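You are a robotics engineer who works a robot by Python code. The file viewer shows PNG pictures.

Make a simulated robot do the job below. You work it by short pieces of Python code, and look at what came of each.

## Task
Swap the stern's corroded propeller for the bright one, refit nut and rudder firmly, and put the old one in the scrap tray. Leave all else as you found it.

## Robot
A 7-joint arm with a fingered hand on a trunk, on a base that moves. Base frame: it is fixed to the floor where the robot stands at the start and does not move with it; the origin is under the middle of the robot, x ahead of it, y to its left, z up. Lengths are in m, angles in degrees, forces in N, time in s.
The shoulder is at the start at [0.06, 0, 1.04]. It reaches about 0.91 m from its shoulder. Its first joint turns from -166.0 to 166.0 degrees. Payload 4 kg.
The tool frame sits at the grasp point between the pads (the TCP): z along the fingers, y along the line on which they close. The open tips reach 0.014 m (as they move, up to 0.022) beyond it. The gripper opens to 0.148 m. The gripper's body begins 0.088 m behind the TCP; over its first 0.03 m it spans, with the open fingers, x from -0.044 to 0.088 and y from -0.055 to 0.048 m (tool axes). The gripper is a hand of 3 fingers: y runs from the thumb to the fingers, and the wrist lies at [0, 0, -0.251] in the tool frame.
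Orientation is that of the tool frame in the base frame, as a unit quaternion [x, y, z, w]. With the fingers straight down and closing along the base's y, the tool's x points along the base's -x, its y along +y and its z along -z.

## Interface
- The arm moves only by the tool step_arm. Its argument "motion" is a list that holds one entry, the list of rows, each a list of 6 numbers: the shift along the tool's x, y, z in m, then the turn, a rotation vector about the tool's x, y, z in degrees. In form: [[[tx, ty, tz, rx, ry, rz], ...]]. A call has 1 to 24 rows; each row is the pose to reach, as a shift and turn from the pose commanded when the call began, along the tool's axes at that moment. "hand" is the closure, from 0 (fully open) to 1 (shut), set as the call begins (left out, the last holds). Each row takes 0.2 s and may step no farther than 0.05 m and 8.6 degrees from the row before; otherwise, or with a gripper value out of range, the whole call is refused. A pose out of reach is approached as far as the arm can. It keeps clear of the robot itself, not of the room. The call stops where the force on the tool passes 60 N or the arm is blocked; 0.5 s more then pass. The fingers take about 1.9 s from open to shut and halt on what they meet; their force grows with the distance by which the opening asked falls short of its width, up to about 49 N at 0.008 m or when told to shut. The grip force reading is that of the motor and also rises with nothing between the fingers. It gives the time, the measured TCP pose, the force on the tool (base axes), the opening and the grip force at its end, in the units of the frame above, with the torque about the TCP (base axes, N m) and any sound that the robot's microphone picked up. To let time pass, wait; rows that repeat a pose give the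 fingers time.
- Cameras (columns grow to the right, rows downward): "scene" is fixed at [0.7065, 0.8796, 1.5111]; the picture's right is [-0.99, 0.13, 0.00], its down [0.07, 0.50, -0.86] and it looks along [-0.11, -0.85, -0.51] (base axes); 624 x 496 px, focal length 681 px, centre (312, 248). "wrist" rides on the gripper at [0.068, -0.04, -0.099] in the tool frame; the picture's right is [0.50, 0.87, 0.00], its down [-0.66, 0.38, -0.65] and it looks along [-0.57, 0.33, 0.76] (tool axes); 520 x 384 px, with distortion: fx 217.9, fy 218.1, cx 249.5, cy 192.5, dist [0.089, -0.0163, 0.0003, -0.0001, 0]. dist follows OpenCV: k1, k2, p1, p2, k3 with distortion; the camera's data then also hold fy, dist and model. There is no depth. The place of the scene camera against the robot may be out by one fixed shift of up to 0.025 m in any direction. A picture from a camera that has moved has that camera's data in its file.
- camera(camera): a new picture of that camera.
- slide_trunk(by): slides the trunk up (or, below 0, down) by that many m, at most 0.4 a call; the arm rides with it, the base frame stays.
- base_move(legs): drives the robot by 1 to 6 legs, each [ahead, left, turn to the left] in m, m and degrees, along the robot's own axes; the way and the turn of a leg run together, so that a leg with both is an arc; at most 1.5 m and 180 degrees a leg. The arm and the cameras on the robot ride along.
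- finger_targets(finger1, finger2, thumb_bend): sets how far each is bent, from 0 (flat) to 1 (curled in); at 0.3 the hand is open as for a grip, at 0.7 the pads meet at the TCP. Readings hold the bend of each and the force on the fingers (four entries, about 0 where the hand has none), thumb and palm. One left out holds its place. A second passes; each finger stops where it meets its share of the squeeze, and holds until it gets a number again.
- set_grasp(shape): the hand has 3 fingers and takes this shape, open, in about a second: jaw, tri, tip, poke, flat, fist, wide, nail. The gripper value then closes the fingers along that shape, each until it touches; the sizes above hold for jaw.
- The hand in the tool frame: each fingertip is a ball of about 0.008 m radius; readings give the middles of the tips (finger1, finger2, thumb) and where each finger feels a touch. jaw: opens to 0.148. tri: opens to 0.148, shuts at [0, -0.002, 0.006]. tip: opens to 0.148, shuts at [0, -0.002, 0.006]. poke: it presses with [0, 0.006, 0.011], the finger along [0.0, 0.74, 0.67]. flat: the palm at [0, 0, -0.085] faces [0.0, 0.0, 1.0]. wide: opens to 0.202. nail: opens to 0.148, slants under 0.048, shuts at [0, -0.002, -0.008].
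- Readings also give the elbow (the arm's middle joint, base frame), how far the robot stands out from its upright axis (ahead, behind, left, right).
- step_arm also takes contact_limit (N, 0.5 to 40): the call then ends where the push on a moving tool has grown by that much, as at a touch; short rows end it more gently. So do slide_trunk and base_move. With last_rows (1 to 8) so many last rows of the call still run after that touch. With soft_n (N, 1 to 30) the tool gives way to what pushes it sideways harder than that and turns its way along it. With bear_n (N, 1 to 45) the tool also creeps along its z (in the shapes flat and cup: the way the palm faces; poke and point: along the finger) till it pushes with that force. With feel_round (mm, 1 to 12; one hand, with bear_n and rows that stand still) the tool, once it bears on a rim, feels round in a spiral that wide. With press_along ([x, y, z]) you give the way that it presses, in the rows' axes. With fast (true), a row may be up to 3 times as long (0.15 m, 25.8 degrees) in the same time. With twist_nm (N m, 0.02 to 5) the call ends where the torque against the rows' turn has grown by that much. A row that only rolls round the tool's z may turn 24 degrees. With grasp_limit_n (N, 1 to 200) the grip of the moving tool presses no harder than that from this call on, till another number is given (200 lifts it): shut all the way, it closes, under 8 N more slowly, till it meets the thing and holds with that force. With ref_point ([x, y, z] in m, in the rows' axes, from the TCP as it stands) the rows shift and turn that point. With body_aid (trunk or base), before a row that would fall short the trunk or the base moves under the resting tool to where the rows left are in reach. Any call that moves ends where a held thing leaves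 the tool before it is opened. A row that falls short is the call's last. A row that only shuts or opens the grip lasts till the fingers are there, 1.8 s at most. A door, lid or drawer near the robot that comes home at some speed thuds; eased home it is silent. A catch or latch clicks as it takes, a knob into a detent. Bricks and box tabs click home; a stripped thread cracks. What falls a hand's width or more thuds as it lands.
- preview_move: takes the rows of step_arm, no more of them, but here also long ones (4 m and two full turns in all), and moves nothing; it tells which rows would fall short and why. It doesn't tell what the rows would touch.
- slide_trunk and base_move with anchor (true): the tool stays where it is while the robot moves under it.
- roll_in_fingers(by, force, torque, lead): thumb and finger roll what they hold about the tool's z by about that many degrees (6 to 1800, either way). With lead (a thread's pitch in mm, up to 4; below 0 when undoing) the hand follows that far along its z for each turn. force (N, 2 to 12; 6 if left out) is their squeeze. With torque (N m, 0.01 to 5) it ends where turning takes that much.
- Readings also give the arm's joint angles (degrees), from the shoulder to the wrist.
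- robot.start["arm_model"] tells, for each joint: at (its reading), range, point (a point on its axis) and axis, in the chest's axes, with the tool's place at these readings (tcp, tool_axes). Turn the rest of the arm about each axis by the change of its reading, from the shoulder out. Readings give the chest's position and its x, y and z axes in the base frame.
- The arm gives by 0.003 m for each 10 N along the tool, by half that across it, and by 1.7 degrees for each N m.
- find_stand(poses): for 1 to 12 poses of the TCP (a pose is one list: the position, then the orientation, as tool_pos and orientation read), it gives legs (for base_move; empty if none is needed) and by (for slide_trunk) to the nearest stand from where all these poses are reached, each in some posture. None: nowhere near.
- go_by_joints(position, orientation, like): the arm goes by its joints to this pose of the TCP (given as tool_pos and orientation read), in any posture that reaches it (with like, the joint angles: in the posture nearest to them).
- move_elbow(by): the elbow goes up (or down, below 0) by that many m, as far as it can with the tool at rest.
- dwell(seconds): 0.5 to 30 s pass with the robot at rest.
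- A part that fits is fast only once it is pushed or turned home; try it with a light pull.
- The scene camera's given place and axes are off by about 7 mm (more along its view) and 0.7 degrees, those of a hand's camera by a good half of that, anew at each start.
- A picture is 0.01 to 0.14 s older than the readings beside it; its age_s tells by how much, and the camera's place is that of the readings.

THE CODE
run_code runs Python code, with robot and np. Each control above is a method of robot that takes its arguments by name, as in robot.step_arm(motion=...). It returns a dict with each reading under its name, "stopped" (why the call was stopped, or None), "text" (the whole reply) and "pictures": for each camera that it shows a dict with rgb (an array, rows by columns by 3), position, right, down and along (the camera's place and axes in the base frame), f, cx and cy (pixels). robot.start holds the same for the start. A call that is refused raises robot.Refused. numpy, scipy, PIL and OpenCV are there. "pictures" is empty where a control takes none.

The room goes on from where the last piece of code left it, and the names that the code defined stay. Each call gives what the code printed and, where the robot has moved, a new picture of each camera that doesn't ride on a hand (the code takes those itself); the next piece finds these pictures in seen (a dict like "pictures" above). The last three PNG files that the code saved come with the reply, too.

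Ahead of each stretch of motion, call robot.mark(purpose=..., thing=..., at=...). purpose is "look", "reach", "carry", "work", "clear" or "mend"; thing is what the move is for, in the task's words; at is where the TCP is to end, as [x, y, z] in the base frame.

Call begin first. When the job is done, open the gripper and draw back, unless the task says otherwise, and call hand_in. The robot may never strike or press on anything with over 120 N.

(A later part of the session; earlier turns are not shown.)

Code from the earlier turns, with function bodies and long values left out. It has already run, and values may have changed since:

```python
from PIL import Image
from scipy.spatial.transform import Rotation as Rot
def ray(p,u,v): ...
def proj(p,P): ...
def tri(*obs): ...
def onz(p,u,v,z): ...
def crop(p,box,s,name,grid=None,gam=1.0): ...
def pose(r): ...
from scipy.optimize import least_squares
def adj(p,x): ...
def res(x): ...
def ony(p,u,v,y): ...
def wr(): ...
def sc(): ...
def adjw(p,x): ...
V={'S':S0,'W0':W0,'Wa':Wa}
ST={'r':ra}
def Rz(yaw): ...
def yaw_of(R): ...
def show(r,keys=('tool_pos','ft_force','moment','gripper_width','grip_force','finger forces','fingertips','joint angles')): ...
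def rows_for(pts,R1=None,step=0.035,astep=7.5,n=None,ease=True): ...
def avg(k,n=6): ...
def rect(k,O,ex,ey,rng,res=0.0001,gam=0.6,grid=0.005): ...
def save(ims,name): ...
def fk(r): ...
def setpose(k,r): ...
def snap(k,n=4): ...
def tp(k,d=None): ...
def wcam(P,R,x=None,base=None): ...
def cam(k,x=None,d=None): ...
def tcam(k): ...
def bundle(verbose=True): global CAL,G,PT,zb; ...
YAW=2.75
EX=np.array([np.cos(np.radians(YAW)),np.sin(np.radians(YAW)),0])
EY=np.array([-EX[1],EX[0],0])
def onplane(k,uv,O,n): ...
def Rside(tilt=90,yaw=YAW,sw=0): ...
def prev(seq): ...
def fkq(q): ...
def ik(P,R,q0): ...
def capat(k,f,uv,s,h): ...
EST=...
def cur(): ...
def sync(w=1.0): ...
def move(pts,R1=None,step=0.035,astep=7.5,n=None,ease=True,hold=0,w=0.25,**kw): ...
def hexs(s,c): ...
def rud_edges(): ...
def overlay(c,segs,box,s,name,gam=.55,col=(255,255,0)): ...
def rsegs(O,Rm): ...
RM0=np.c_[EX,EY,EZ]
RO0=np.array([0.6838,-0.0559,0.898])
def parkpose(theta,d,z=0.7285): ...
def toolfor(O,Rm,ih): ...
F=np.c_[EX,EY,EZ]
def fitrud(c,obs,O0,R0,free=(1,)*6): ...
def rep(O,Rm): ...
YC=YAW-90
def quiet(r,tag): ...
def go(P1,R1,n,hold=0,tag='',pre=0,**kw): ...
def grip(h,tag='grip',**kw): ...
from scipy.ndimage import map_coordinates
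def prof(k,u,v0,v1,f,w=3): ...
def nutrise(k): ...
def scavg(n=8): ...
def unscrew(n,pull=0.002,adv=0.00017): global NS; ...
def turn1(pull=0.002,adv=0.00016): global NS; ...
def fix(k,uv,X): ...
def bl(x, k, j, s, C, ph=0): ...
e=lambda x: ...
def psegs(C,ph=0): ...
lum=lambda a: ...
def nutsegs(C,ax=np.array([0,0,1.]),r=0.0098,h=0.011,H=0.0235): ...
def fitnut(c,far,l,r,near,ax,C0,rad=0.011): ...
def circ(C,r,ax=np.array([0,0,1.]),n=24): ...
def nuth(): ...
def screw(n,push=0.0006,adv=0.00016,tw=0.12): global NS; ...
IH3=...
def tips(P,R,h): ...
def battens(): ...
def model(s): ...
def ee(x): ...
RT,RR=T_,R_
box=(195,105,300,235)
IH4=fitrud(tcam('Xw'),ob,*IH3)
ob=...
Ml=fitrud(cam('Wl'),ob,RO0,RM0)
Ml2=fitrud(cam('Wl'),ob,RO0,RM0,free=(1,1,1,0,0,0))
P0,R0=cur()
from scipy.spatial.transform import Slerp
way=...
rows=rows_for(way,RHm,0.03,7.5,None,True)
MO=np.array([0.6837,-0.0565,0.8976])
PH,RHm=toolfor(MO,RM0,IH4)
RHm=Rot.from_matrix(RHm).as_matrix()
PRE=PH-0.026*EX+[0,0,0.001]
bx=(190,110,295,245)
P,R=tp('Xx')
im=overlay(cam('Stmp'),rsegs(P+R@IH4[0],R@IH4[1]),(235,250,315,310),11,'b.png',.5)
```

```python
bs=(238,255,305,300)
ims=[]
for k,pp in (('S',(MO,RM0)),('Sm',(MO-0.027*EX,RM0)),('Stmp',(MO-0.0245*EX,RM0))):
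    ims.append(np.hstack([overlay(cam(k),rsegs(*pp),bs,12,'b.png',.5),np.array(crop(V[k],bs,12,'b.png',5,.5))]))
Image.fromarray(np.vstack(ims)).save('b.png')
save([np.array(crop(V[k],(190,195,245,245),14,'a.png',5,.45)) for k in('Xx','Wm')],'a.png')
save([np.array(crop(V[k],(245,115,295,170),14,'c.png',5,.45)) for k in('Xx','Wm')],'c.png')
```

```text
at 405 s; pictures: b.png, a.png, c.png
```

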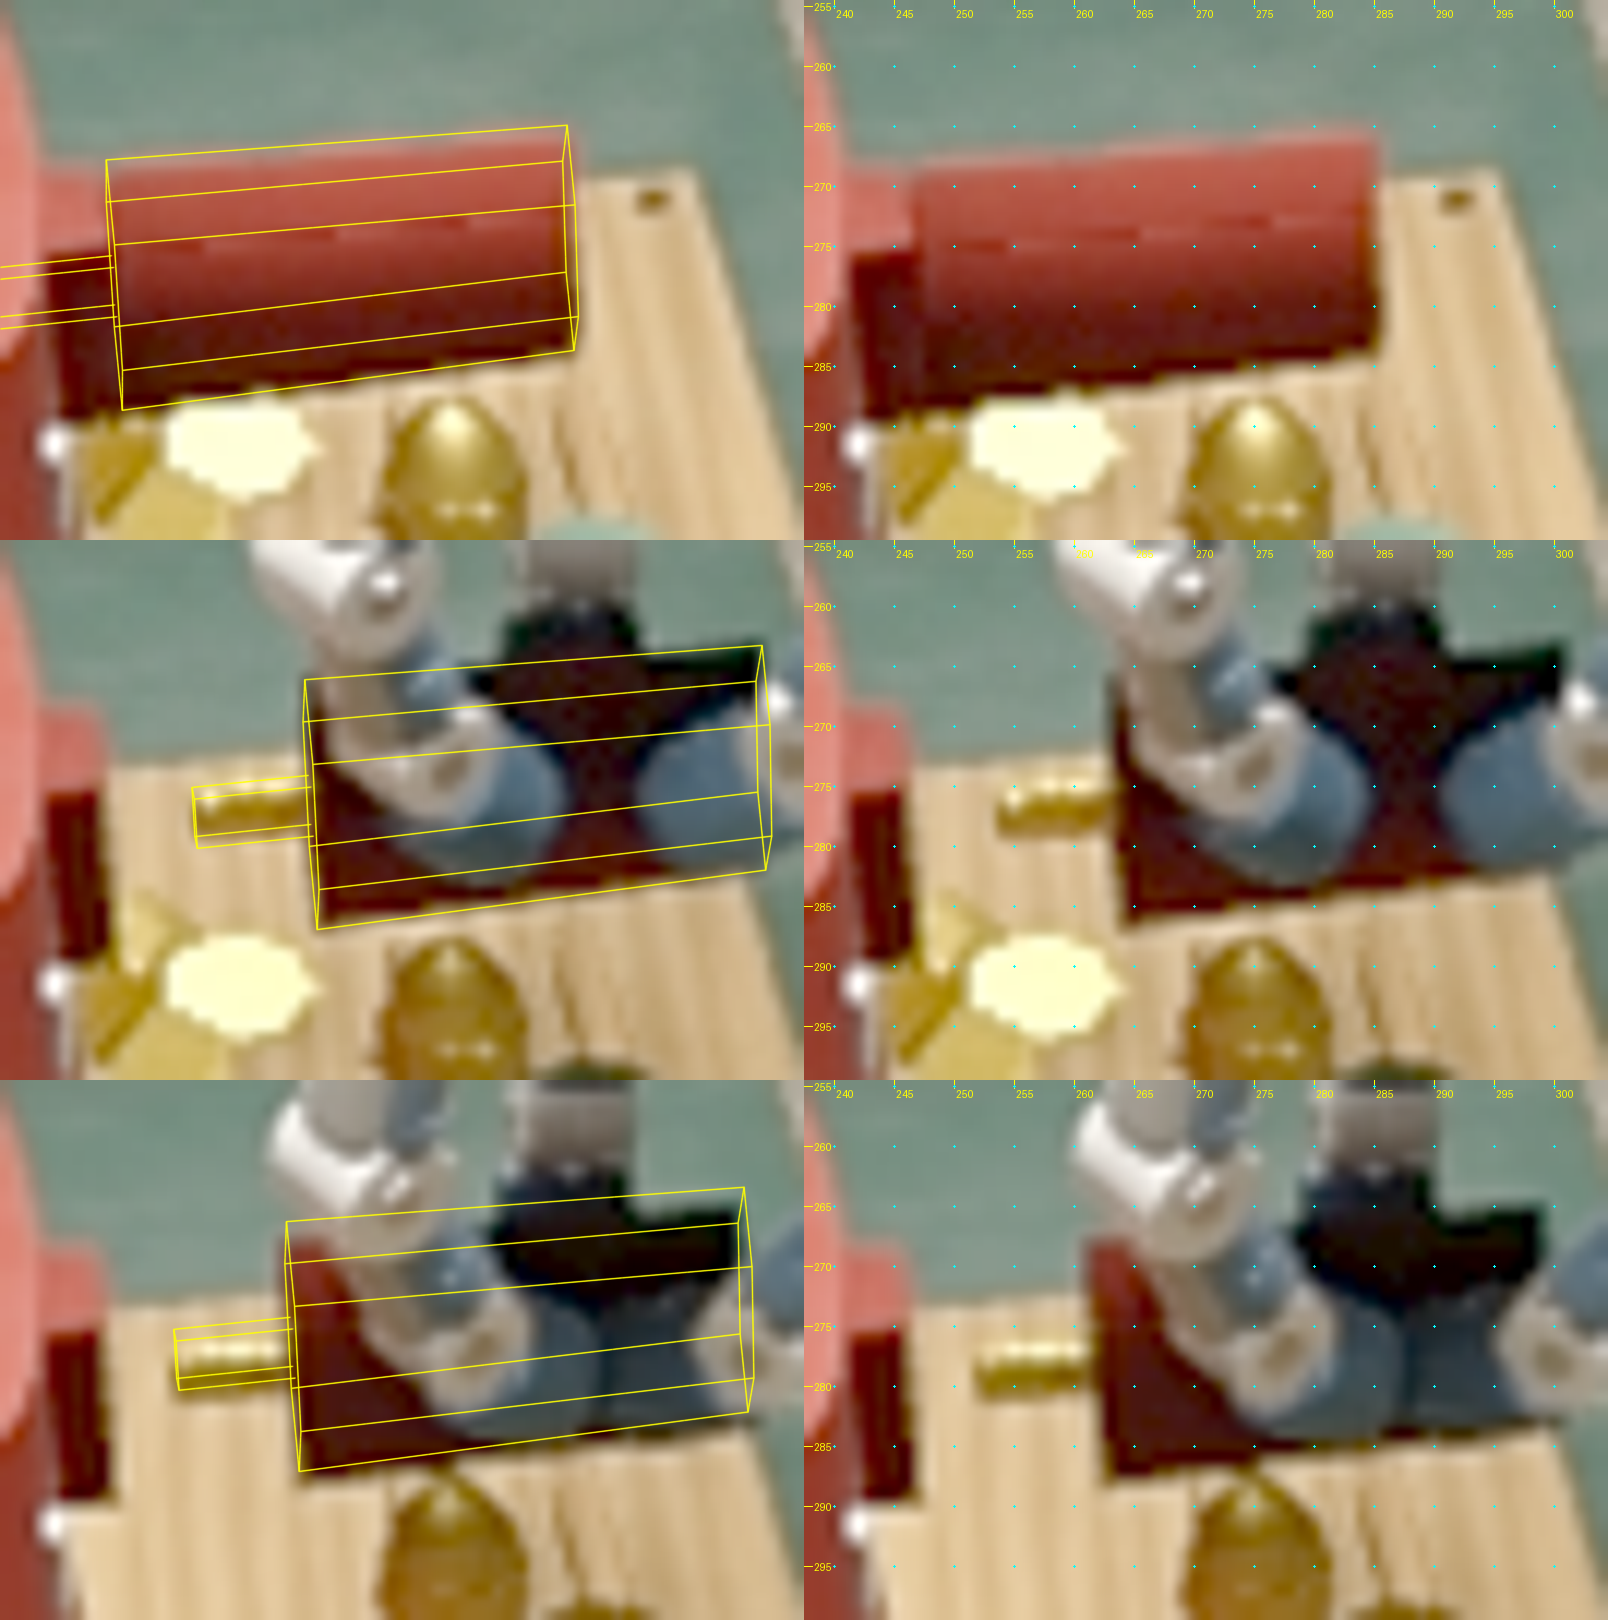

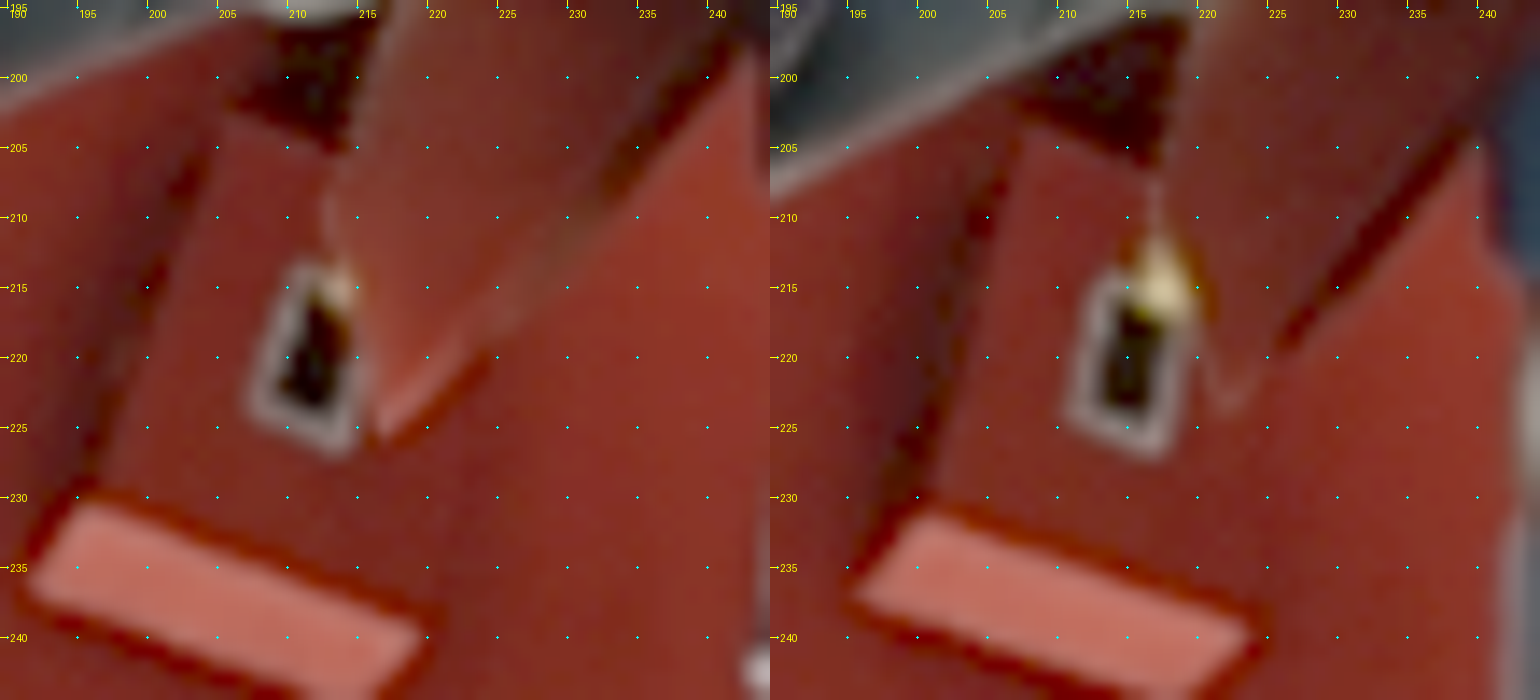

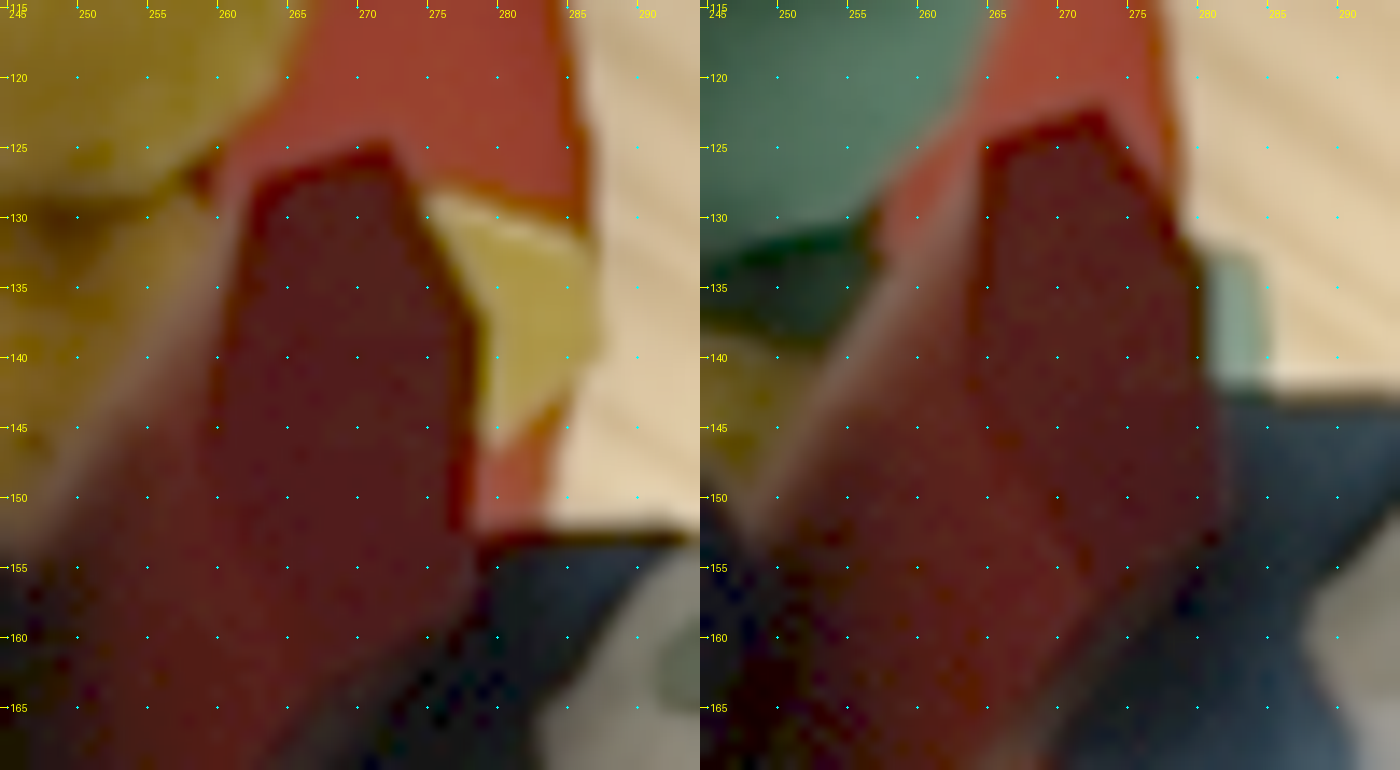

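```python
def edge_v(k,u,v0,v1,f=lum): 
    a=prof(k,u,v0,v1,f,1);return a[0] if len(a) else np.nan
def edge_u(k,v,u0,u1,f=lum):
    g=f(V[k]['rgb'].astype(float));us=np.arange(u0,u1,.05)
    p=np.mean([map_coordinates(g,[np.full_like(us,v+dv),us],order=3) for dv in(-1,0,1)],0)
    h=(p[:20].mean()+p[-20:].mean())/2;i=np.where(np.diff(np.sign(p-h)))[0];return us[i[0]]
lin=lambda a:((a/255.)**2.2)@[.3,.59,.11]
grn=lambda a:(a[...,1]/255.)**2.2
def line_v(cs,A,Bp,u):
    (u0,v0),(u1,v1)=proj(cs,np.array([A,Bp]));return v0+(v1-v0)*(u-u0)/(u1-u0)
def line_u(cs,A,Bp,v):
    (u0,v0),(u1,v1)=proj(cs,np.array([A,Bp]));return u0+(u1-u0)*(v-v0)/(v1-v0)
cs=cam('S');W=lambda X,pp=(MO,RM0):pp[0]+pp[1]@X
bb=[edge_v('S',u,line_v(cs,W(RR[3]),W(RT[3]),u)-2.5,line_v(cs,W(RR[3]),W(RT[3]),u)+2.3,grn)-line_v(cs,W(RR[3]),W(RT[3]),u) for u in (265,267,269,271,279,281,283)]
bt=[edge_v('S',u,line_v(cs,W(RR[0]),W(RT[0]),u)-2,line_v(cs,W(RR[0]),W(RT[0]),u)+4,lambda a:(a[...,0]/255.)**2.2-(a[...,1]/255.)**2.2)-line_v(cs,W(RR[0]),W(RT[0]),u) for u in (252,256,262,268,274,280,283)]
bu=edge_u('S',278,281,289,grn)-line_u(cs,W(RT[1]),W(RT[2]),278)
print('bias bottom',np.round(bb,2),'top',np.round(bt,2),'tip',bu)
pp=(MO-0.0245*EX,RM0)
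def meas(k,pp,ub,ut):
    return ([(u,edge_v(k,u,line_v(cs,W(RR[3],pp),W(RT[3],pp),u)-1.8,line_v(cs,W(RR[3],pp),W(RT[3],pp),u)+3,grn)) for u in ub],
            [(u,edge_v(k,u,line_v(cs,W(RR[0],pp),W(RT[0],pp),u)-1.5,line_v(cs,W(RR[0],pp),W(RT[0],pp),u)+4.5,grn)) for u in ut])
mb,mt=meas('Stmp',pp,(265,267,269,280,283,286,289,292,295),(292,294,296))
print([(u,round(v-line_v(cs,W(RR[3],pp),W(RT[3],pp),u),2)) for u,v in mb],[(u,round(v-line_v(cs,W(RR[0],pp),W(RT[0],pp),u),2)) for u,v in mt])
ur=edge_u('Stmp',284.5,258,266,grn);print('root u',ur,line_u(cs,W(RR[0],pp),W(RR[3],pp),284.5))
obx=[(RT[3],(272,124.6)),(RT[4],(262.5,127.4)),(RT[2],(279,137.3)),(RT[1],(278.3,157)),(RR[0],(216.7,226)),(RR[5],(212.7,210.5))]
c=cam('Xx');P,R=tp('Xx')
Ox=fitrud(c,obx,P+R@IH4[0],R@IH4[1]);print('wrist only',((Ox[0]-MO)@F*1000).round(1),Rot.from_matrix(RM0.T@Ox[1]).as_rotvec(degrees=True).round(1),'tenon',((W(np.array([.016,0,0]),Ox)-MO)@F*1000).round(1))
for k,uv in(('Xx',(211.7,219.8)),('Wm',(215,220.5))):
    o,d=ray(cam(k),*uv)
    for off in(0,0.001):
        X=o+d*((MO+off*EX-o)@EX)/(d@EX);print(k,'hole',((X-MO)@F*1000).round(1))
for k,uvs in(('Xx',[(195.7,229.7),(219.8,238.8)]),('Wm',[(200.3,230.7),(224,239.2)]),('Wl',[(212.3,212.7),(238.3,223)])):
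    out=[]
    for uv in uvs:
        o,d=ray(cam(k),*uv);X=o+d*((MO+0.0005*EX-o)@EX)/(d@EX);out.append(((X-MO)@F*1000).round(1))
    print(k,out,np.mean(out,0))
```

```text
bias bottom [1.   1.1  0.9  0.85 0.9  1.1  1.05] top [ 0.    0.1   0.4   0.05  0.55 -0.    0.15] tip 0.4750712277034381
[(265, np.float64(1.65)), (267, np.float64(1.8)), (269, np.float64(1.8)), (280, np.float64(1.65)), (283, np.float64(1.9)), (286, np.float64(1.65)), (289, np.float64(1.8)), (292, np.float64(2.1)), (295, np.float64(2.0))] [(292, np.float64(1.0)), (294, np.float64(0.95)), (296, np.float64(1.0))]
root u 261.6000000000008 262.2589123279182
res [-0.2 -0.3 -0.   0.2  0.3  0.3 -0.  -0.1 -0.1 -0.2  0.   0.2]
wrist only [-26.1  -2.2   0.8] [-0.4 -0.  -1.4] tenon [-10.1  -2.6   0.8]
Xx hole [ 0.  -1.3  0.1]
Xx hole [ 1.  -1.1 -0.6]
Wm hole [ 0.  -0.5  0. ]
Wm hole [ 1.  -0.2 -0.7]
Xx [array([  0.5, -10.7,  13.5]), array([ 0.5,  9.5, 13.5])] [ 0.5 -0.6 13.5]
Wm [array([  0.5, -10.2,  13.5]), array([ 0.5, 10.3, 13.7])] [ 0.5   0.05 13.6 ]
Wl [array([  0.5, -10.1,  15.4]), array([ 0.5, 10.5, 15.6])] [ 0.5  0.2 15.5]
at 405 s; pictures: none, as the robot has not moved
```

```python
BB,BT=1.0,0.18
def joint(kw,ks,ob,x0,ub,ut,vroot,rootbias=0.0):
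    pp=(MO+x0*EX,RM0);mb,mt=meas(ks,pp,ub,ut);u0=line_u(cs,W(RR[0],pp),W(RR[3],pp),vroot);ur=edge_u(ks,vroot,u0-4,u0+2.5,grn)
    c=cam(kw);X=np.array([o[0] for o in ob]);uv=np.array([o[1] for o in ob],float)
    def e(x):
        q=(pp[0]+F@x[:3],RM0@Rot.from_rotvec(x[3:6]).as_matrix())
        Xs=(X-[-.03,0,0])*(1+x[6])+[-.03,0,0]
        return np.r_[(proj(c,q[0]+F@x[7:10]+Xs@q[1].T)-uv).ravel()/.5,
            [(v-BB-line_v(cs,W(RR[3],q),W(RT[3],q),u))/.25 for u,v in mb],[(v-BT-line_v(cs,W(RR[0],q),W(RT[0],q),u))/.25 for u,v in mt],
            (ur-rootbias-line_u(cs,W(RR[0],q),W(RR[3],q),vroot))/.4,x[6]/.02,(x[7:10]-SHIFT[kw])/.0004]
    f=least_squares(e,np.zeros(10),x_scale=[.001]*3+[.02]*4+[.001]*3)
    q=(pp[0]+F@f.x[:3],RM0@Rot.from_rotvec(f.x[3:6]).as_matrix())
    print(kw,'res',f.fun.round(1));print('  root',((q[0]-MO)@F*1000).round(1),'rot',np.degrees(f.x[3:6]).round(1),'tenon',((W(np.array([.016,0,0]),q)-MO)@F*1000).round(1),'scale',f.x[6].round(3))
    return q
# frame: MO = true mounted axis; SHIFT = where the hole shows in that picture's nominal frame
SHIFT={'Xx':np.array([0,-.00105,-.0008]),'Wm':np.array([0,-.0001,-.0009])}
obm=[(RT[3],(273.3,121.8)),(RT[4],(264.6,124.7)),(RT[2],(280.5,133.7)),(RT[1],(282.3,152.3)),(RR[0],(222.3,224)),(RR[5],(217,209))]
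Om=fitrud(cam('Wm'),obm,MO-.027*EX,RM0);print('Wm wrist only',((Om[0]-MO)@F*1000).round(1),Rot.from_matrix(RM0.T@Om[1]).as_rotvec(degrees=True).round(1))
qm=joint('Wm','Sm',obm,-.027,(266,268,270,281,284,287,290,293),(293,295,297),284,-0.3)
qx=joint('Xx','Stmp',obx,-.0245,(265,267,269,280,283,286,289,292,295),(292,294,296),284.5,-0.3)
print(tp('Xx')[0],ST['r']['tool_pos'],EST['P'])
```

```text
res [-0.5 -0.3  0.   0.1  0.6  0.3 -0.1 -0.1 -0.2 -0.3  0.2  0.3]
Wm wrist only [-28.1  -3.7   0.7] [ 0.5 -0.8  1.4]
Wm res [-1.2 -0.4  0.2  0.3  1.   0.6  0.2 -0.5 -0.2 -0.8  0.3  0.5  0.6 -0.2 -0.9  0.5 -0.5  0.2  0.5 -0.3  0.4  0.3 -0.1  0.7  0.8  0.4 -0.3  0.4]
  root [-26.7  -2.9  -0.4] rot [ 0.2 -1.1  1.2] tenon [-10.7  -2.6  -0.1] scale 0.016
Xx res [ 0.1 -0.6 -0.1  0.4  0.7  0.6 -0.7 -0.4 -0.1 -0.6  0.5  0.4 -0.   0.5  0.4 -0.5  0.4 -0.7 -0.2  0.9  0.4 -0.1 -0.4 -0.3  0.2  1.3  0.2 -0.3  0.3]
  root [-23.8  -0.   -1.2] rot [ 0.3  0.1 -1. ] tenon [-7.8 -0.3 -1.3] scale 0.026
[ 0.61860065 -0.05406651  0.90365387] [0.6193, -0.0545, 0.9038] [ 0.6186718  -0.05423014  0.9041112 ]
at 405 s; pictures: none, as the robot has not moved
```

```python
P0,R0=cur()
root=qx[0]+(P0-tp('Xx')[0])*0.5
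dR=Rot.from_euler('z',0.8,degrees=True).as_matrix()
RI=dR@R0
PI0=root+dR@(P0-root)+0.0002*EY+np.array([0,0,0.0008])   # aligned, root about 24 mm out
print(P0,PI0)
robot.mark(purpose='carry',thing='rudder',at=list(PI0+0.024*EX))
rv=Rot.from_matrix(R0.T@RI).as_rotvec(degrees=True)
adv=[0.002,0.0045,0.006,0.0075,0.009,0.0105,0.012,0.0135]
rows=[list(map(float,np.r_[R0.T@(PI0+a*EX-P0),rv])) for a in adv]
r=show(robot.step_arm(motion=[rows],contact_limit=3))
EST['R']=RI;a=adv[-1] if not r['stopped'] else (np.array(r['tool_pos'])-PI0)@EX
EST['P']=PI0+a*EX;print('adv',a,((np.array(r['tool_pos'])-PI0)@F*1000).round(1))
snap('Xy',6);V['Stmp']=scavg(12)
save([np.array(crop(V['Xy'],(190,175,255,245),11,'a.png',5,.45)),np.array(crop(V['Stmp'],(235,245,305,300),14,'a.png',5,.5))],'a.png')
```

```text
[ 0.6186718  -0.05423014  0.9041112 ] [ 0.61861704 -0.05460763  0.9049112 ]
t 406.6 stopped: None yaw 1.34 z-axis [ 0.1326 -0.068  -0.9888]
  tool_pos [0.6336, -0.0538, 0.9054]; ft_force [0.6, 0.5, -0.1]; moment [0.0, -0.02, 0.04]; gripper_width 0.0148; grip_force 9.3; finger forces [5.8, 7.6, 0.1, 0.0, 11.2, 0.0]; fingertips [[0.0077, 0.0063, 0.0031], [-0.0059, 0.0066, 0.0031], [0.0002, -0.0157, 0.0068]]; joint angles [6.2, 10.1, 20.5, 127.6, -15.1, 37.3, -66.4]
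  >> touch: [[0.0072, 0.0011, 0.0052], [-0.0048, 0.0008, 0.005], [-0.0009, -0.013, 0.0066]]
  >> joints allow a turn about the tool's z of: [250.0, -150.0]
adv 0.0135 [15.   0.1  0.5]
at 407 s; pictures: scene, a.png
```

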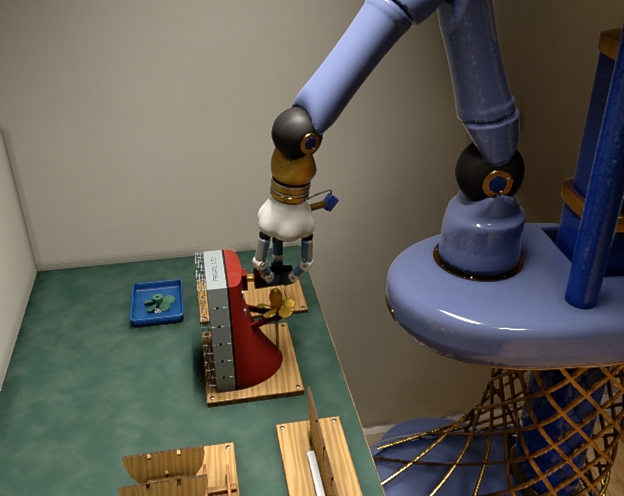

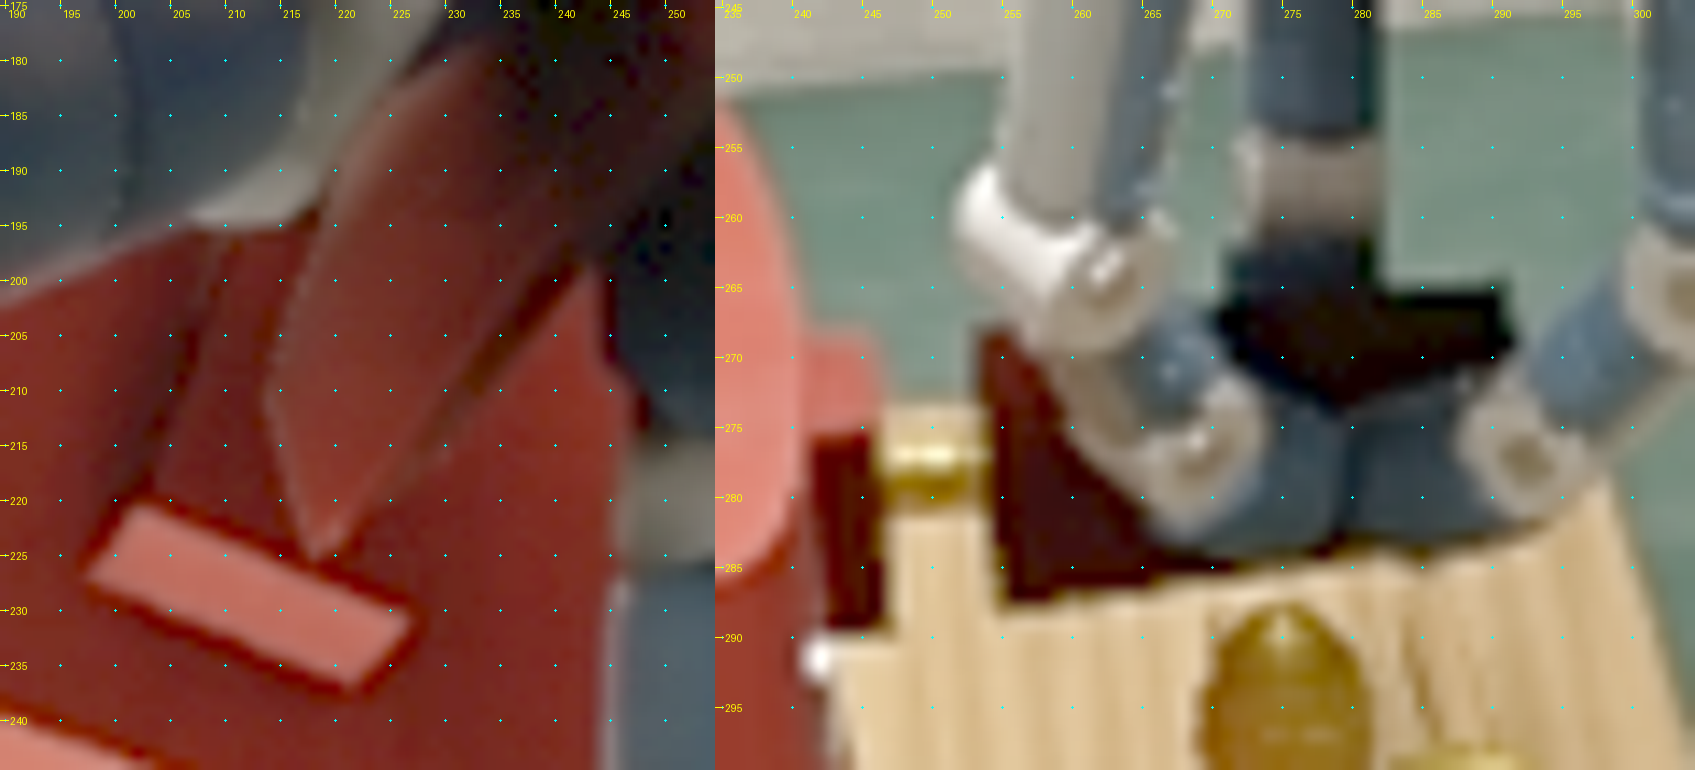

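```python
robot.mark(purpose='work',thing='rudder',at=list(PI0+0.0255*EX))
P0,R0=cur()
adv=[0.0145,0.016,0.018,0.020,0.0215,0.023,0.024,0.025,0.026,0.027]
rows=[list(map(float,np.r_[R0.T@(PI0+a*EX-P0),0,0,0])) for a in adv]
r=show(robot.step_arm(motion=[rows],contact_limit=16,hand=0.96,grasp_limit_n=22))
a=adv[-1] if not r['stopped'] else (np.array(r['tool_pos'])-PI0)@EX
EST['P']=PI0+a*EX;print('adv',a,((np.array(r['tool_pos'])-PI0)@F*1000).round(1))
snap('Xz',6);V['Stmp']=scavg(12)
save([np.array(crop(V['Xz'],(195,110,300,245),5.704,'a.png',5,.45))[:770],np.array(crop(V['Stmp'],(235,245,305,300),14,'a.png',5,.5))],'a.png')
```

```text
t 408.8 stopped: None yaw 1.34 z-axis [ 0.1306 -0.068  -0.9891]
  tool_pos [0.6432, -0.0535, 0.9032]; ft_force [-5.4, 2.5, -1.4]; moment [0.03, 0.08, 0.0]; gripper_width 0.0157; grip_force 21.6; finger forces [17.5, 18.5, 0.0, 0.1, 23.9, 0.0]; fingertips [[0.0067, 0.0061, 0.0033], [-0.005, 0.0059, 0.0021], [-0.0001, -0.0159, 0.0058]]; joint angles [6.0, 12.0, 20.3, 125.3, -15.6, 38.2, -66.3]
  >> touch: [[0.0042, 0.0022, 0.0042], [-0.0035, 0.002, 0.0036], [0.0, -0.0107, 0.0051]]
  >> joints allow a turn about the tool's z of: [250.0, -150.0]
  >> heard: snap
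adv 0.027 [24.6 -0.1 -1.7]
at 409 s; pictures: scene, a.png
```

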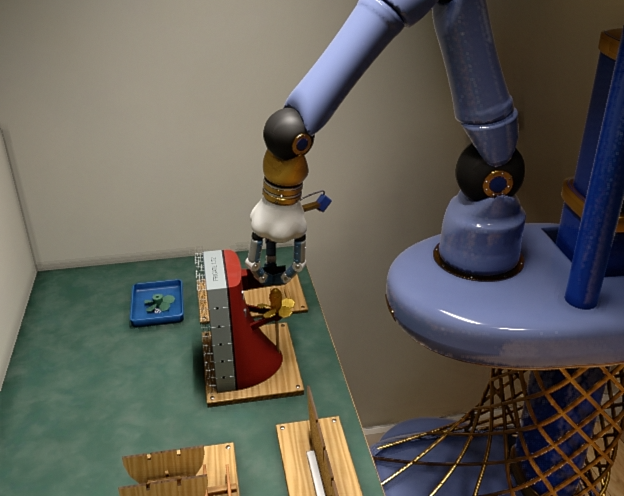

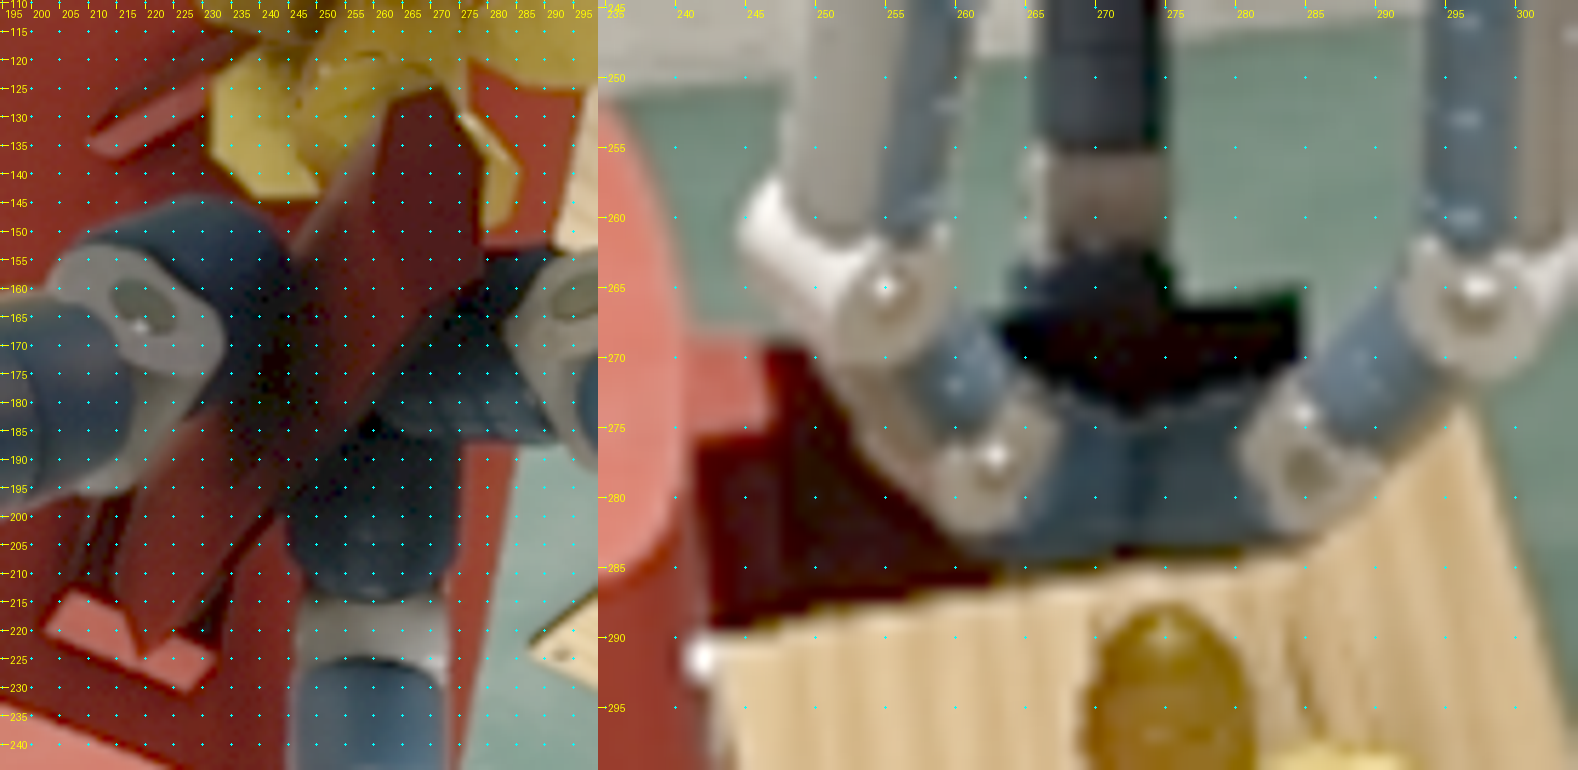

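```python
robot.mark(purpose='work',thing='rudder',at=list(PI0+0.0228*EX))
u1=edge_u('Stmp',268.5,281,288,grn)
r=go(PI0+0.0228*EX-[0,0,0.0005],RI,3,hold=2,tag='pull')
print(r['text'])
V['Stmp']=scavg(12);u2=edge_u('Stmp',268.5,281,288,grn)
print('tip u pushed',u1,'pulled',u2,'start',edge_u('S',268.5,281,288,lambda a:(a[...,0]/255.)**2.2-(a[...,1]/255.)**2.2))
crop(V['Stmp'],(235,245,305,300),14,'a.png',5,.5)
```

```text
pull t 409.9 yaw 88.6 pos [0.6434, -0.0527, 0.9028] F [1.52, 0.73, -1.27] M [0.02, -0.06, 0.0] w 0.0156 ff [17.3, 18.5, 25.5] c [ 0.1 -1.6  4.1] []
time_s: 409.9
tool_pos: [0.6434, -0.0527, 0.9028]
orientation: [-0.014, 0.997, -0.034, 0.067]
ft_force: [2.3, 0.5, -0.5]
mean force: [1.52, 0.73, -1.27]
moment: [0.02, -0.06, 0.0]
gripper_width: 0.0156
grip_force: 22.2
shape: tip
bend: [0.71, 0.71, 0.65]
finger forces: [17.3, 18.5, 0.0, 0.0, 25.5, 0.0]
fingertips: [[0.0052, 0.0054, 0.003], [-0.0049, 0.0061, 0.0031], [0.0, -0.0164, 0.0063]]
touch: [[0.0047, 0.0019, 0.0051], [-0.0041, 0.0015, 0.0051], [-0.0006, -0.0124, 0.0052]]
joint angles: [5.9, 11.7, 20.3, 125.7, -15.7, 37.7, -66.1]
elbow: [0.3741, -0.1076, 1.3632]
joints allow a turn about the tool's z of: [250.0, -150.0]
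trunk travel left (down, up): [-0.474, 0.116]
robot x, y, heading: [0.2124, -0.1139, -0.1]
stands out: [0.479, 0.35, 0.318, 0.32]
chest position: [0.2095, -0.1112, 1.0393]
chest axes: [[1.0, -0.0034, -0.0003], [0.0034, 1.0, -0.0002], [0.0003, 0.0002, 1.0]]
tip u pushed 285.25000000000097 pulled 285.25000000000097 start 285.350000000001
at 410 s; pictures: scene, a.png
```

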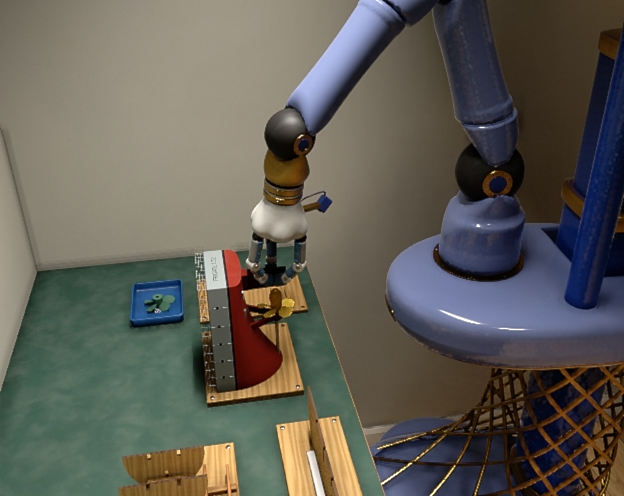

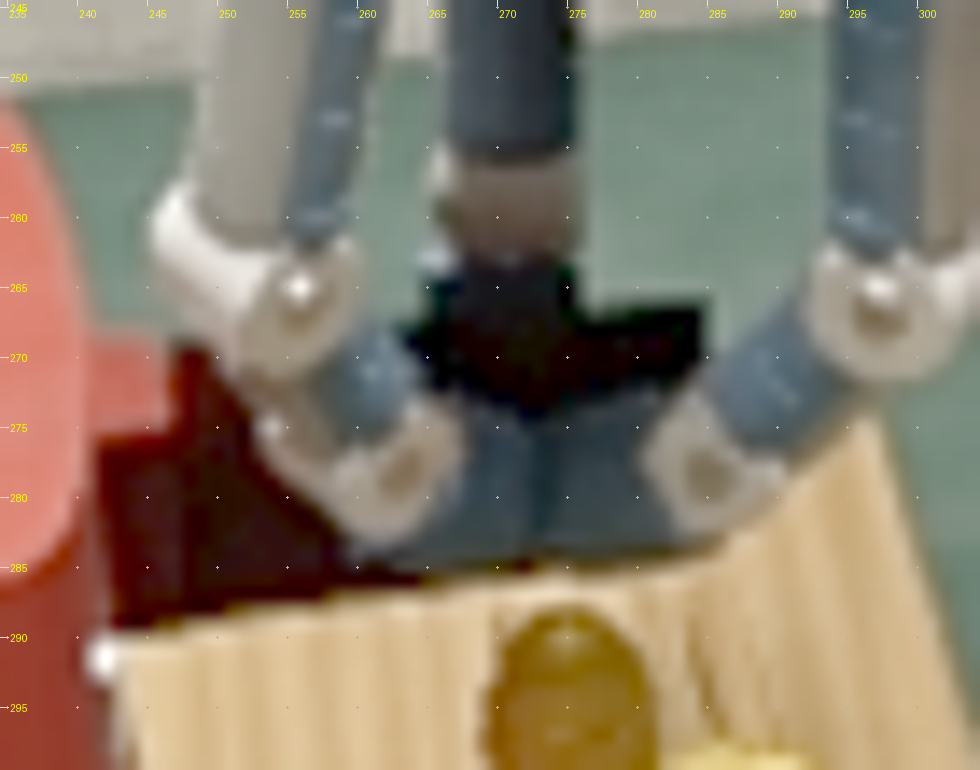

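```python
END=np.array([0.545,-0.075,1.01])
robot.mark(purpose='clear',thing='rudder',at=list(END))
P0,R0=cur()
pts=[P0,P0+[-0.002,0.0005,0.007],P0+[-0.008,0.0005,0.022],P0+[-0.020,0,0.042]]
rows=[list(map(float,np.r_[R0.T@(p-P0),0,0,0])) for p in pts]
r=quiet(robot.step_arm(motion=[rows],hand=0.79),'release');EST['P']=pts[-1]
if not r['stopped']:
    r=move([(0.59,-0.062,0.98),END],Rz(YAW),step=0.035,hold=1,hand=0.0)
snap('Ya',4);V['Stmp']=scavg(12)
crop(V['Ya'],(0,0,520,384),2.5,'a.png',None,.7)
save([np.array(crop(V[k],(110,230,340,420),4,'b.png',None,.8)) for k in('S','Stmp')],'b.png')
save([np.array(crop(V[k],(235,255,305,325),12,'c.png',5,.7)) for k in('S','Stmp')],'c.png')
```

```text
release t 412.0 yaw 88.6 pos [0.6233, -0.0515, 0.9448] F [0.2, -0.7, -0.4] M [-0.03, 0.03, 0.0] w 0.0317 ff [0.0, 0.0, 0.1] c [-0.5 -0.2  5.9] []
t 413.5 stopped: None yaw 2.75 z-axis [ 0.004   0.0001 -1.    ]
  tool_pos [0.5466, -0.0729, 1.011]; ft_force [0.5, -0.6, 0.5]; moment [-0.02, -0.03, 0.0]; gripper_width 0.1446; grip_force 0.2; finger forces [0.0, 0.1, 0.0, 0.0, 0.0, 0.0]; fingertips [[0.0703, 0.041, 0.0062], [-0.0706, 0.0413, 0.0066], [0.0, -0.0825, 0.0065]]; joint angles [10.3, -11.2, 16.1, 127.7, 3.4, 62.8, -88.9]
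  >> joints allow a turn about the tool's z of: [330.0, -90.0]
  meas-target mm [1.6 2.1 1. ]
at 414 s; pictures: scene, a.png, b.png, c.png
```

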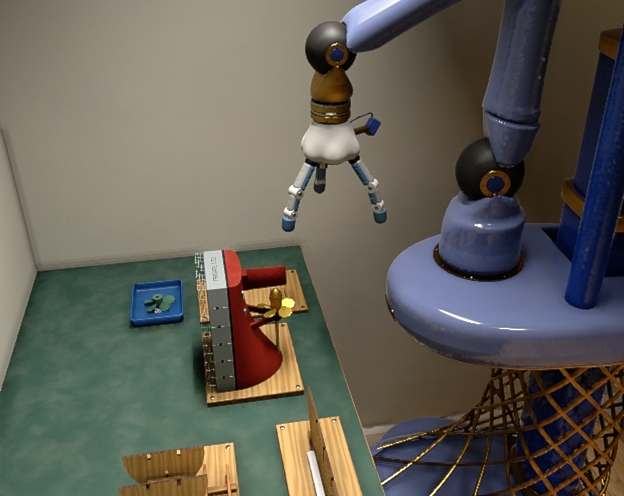

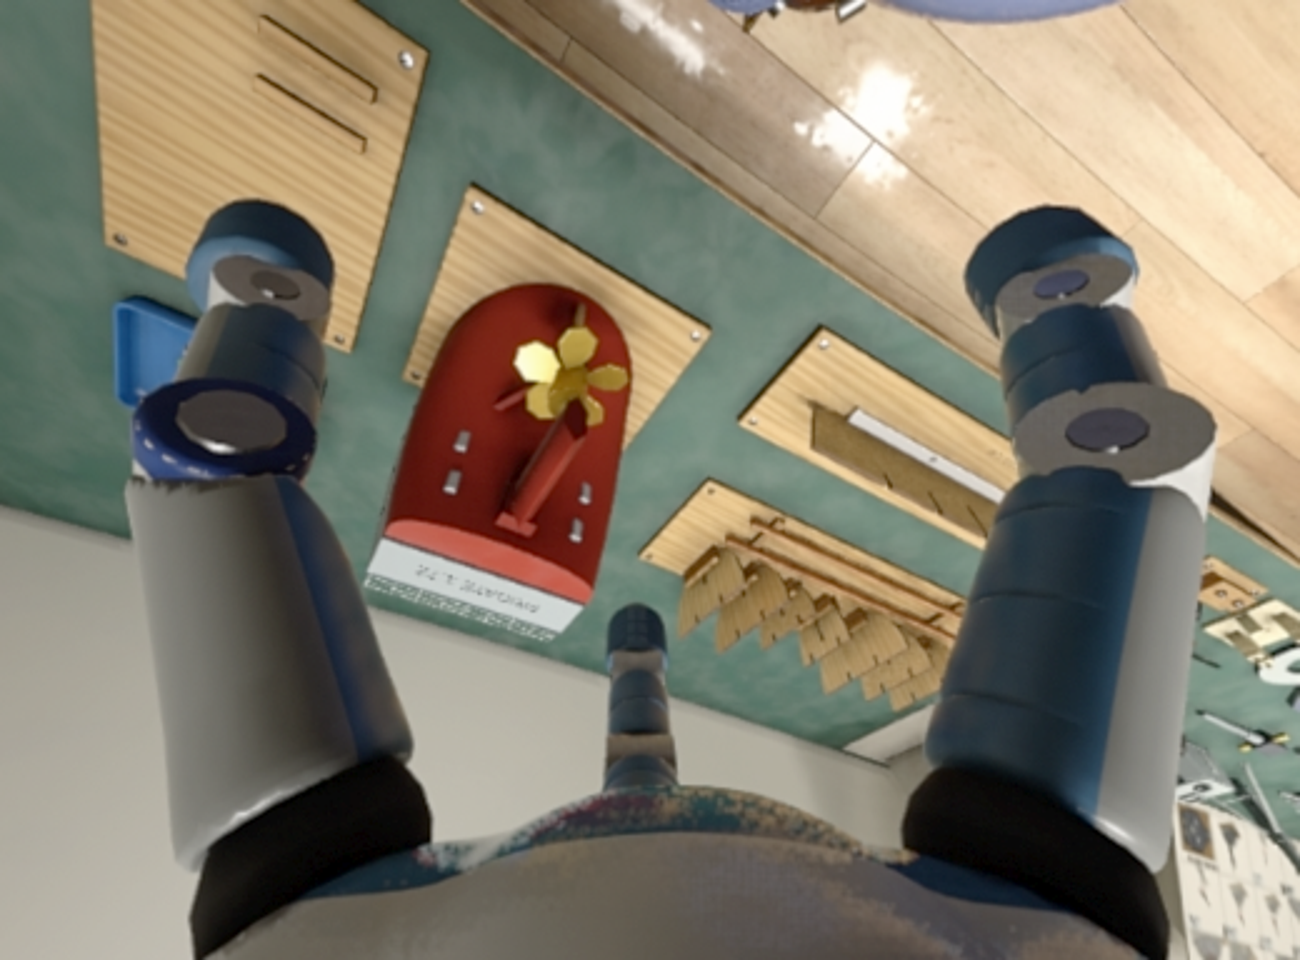

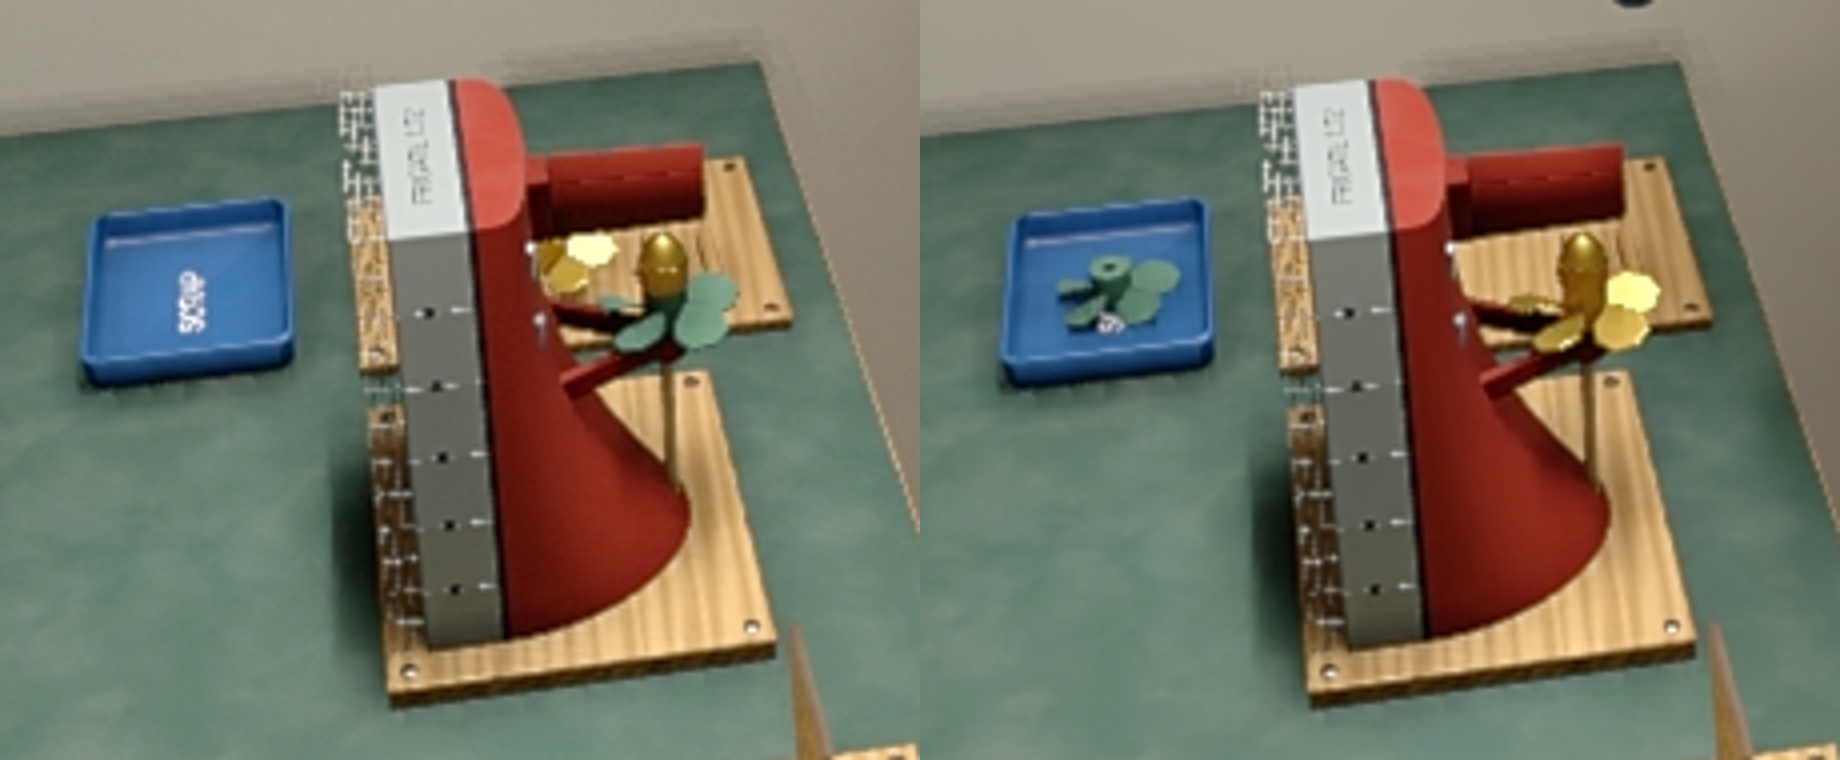

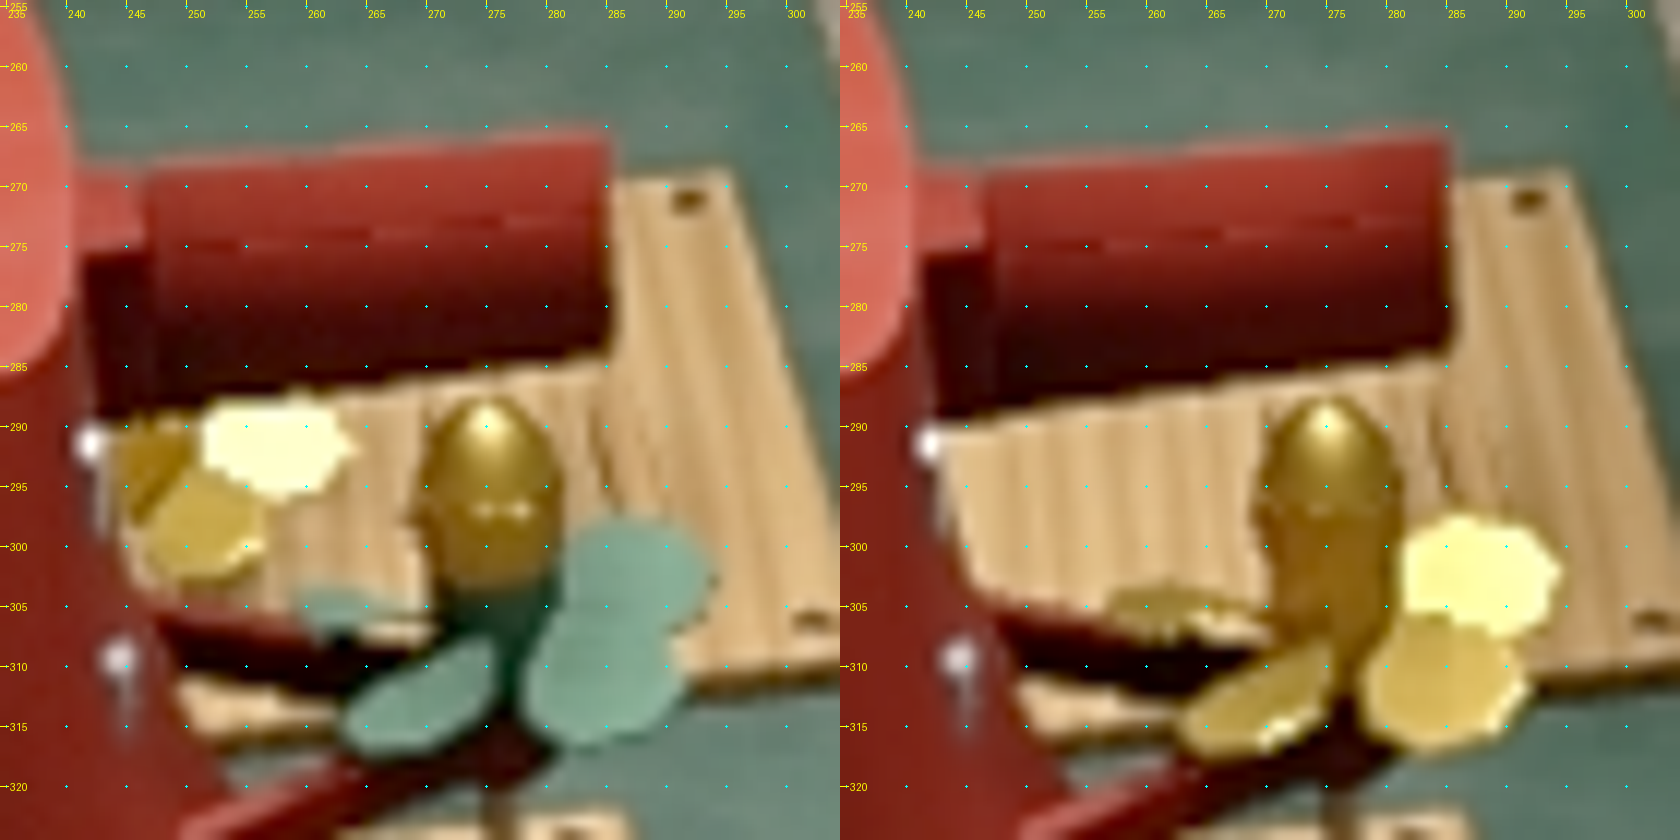

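```python
a=V['S']['rgb'].astype(float);b=V['Stmp']['rgb'].astype(float)
d=np.clip(np.abs(a-b*(a[330:,:100].mean()/b[330:,:100].mean())).max(2)*4,0,255).astype(np.uint8)
Image.fromarray(np.hstack([V['S']['rgb'],V['Stmp']['rgb'],np.dstack([d]*3)])).save('a.png')
blu=lambda a:a[...,2]
for k in('S','Stmp'): print(k,'nut tip',[prof(k,u,286.3,290.5,lambda a:a[...,0]-a[...,2]*1.6,0) for u in(273,277)])
```

```text
S nut tip [array([287.75]), array([287.4])]
Stmp nut tip [array([287.75]), array([287.4])]
at 414 s; pictures: a.png
```

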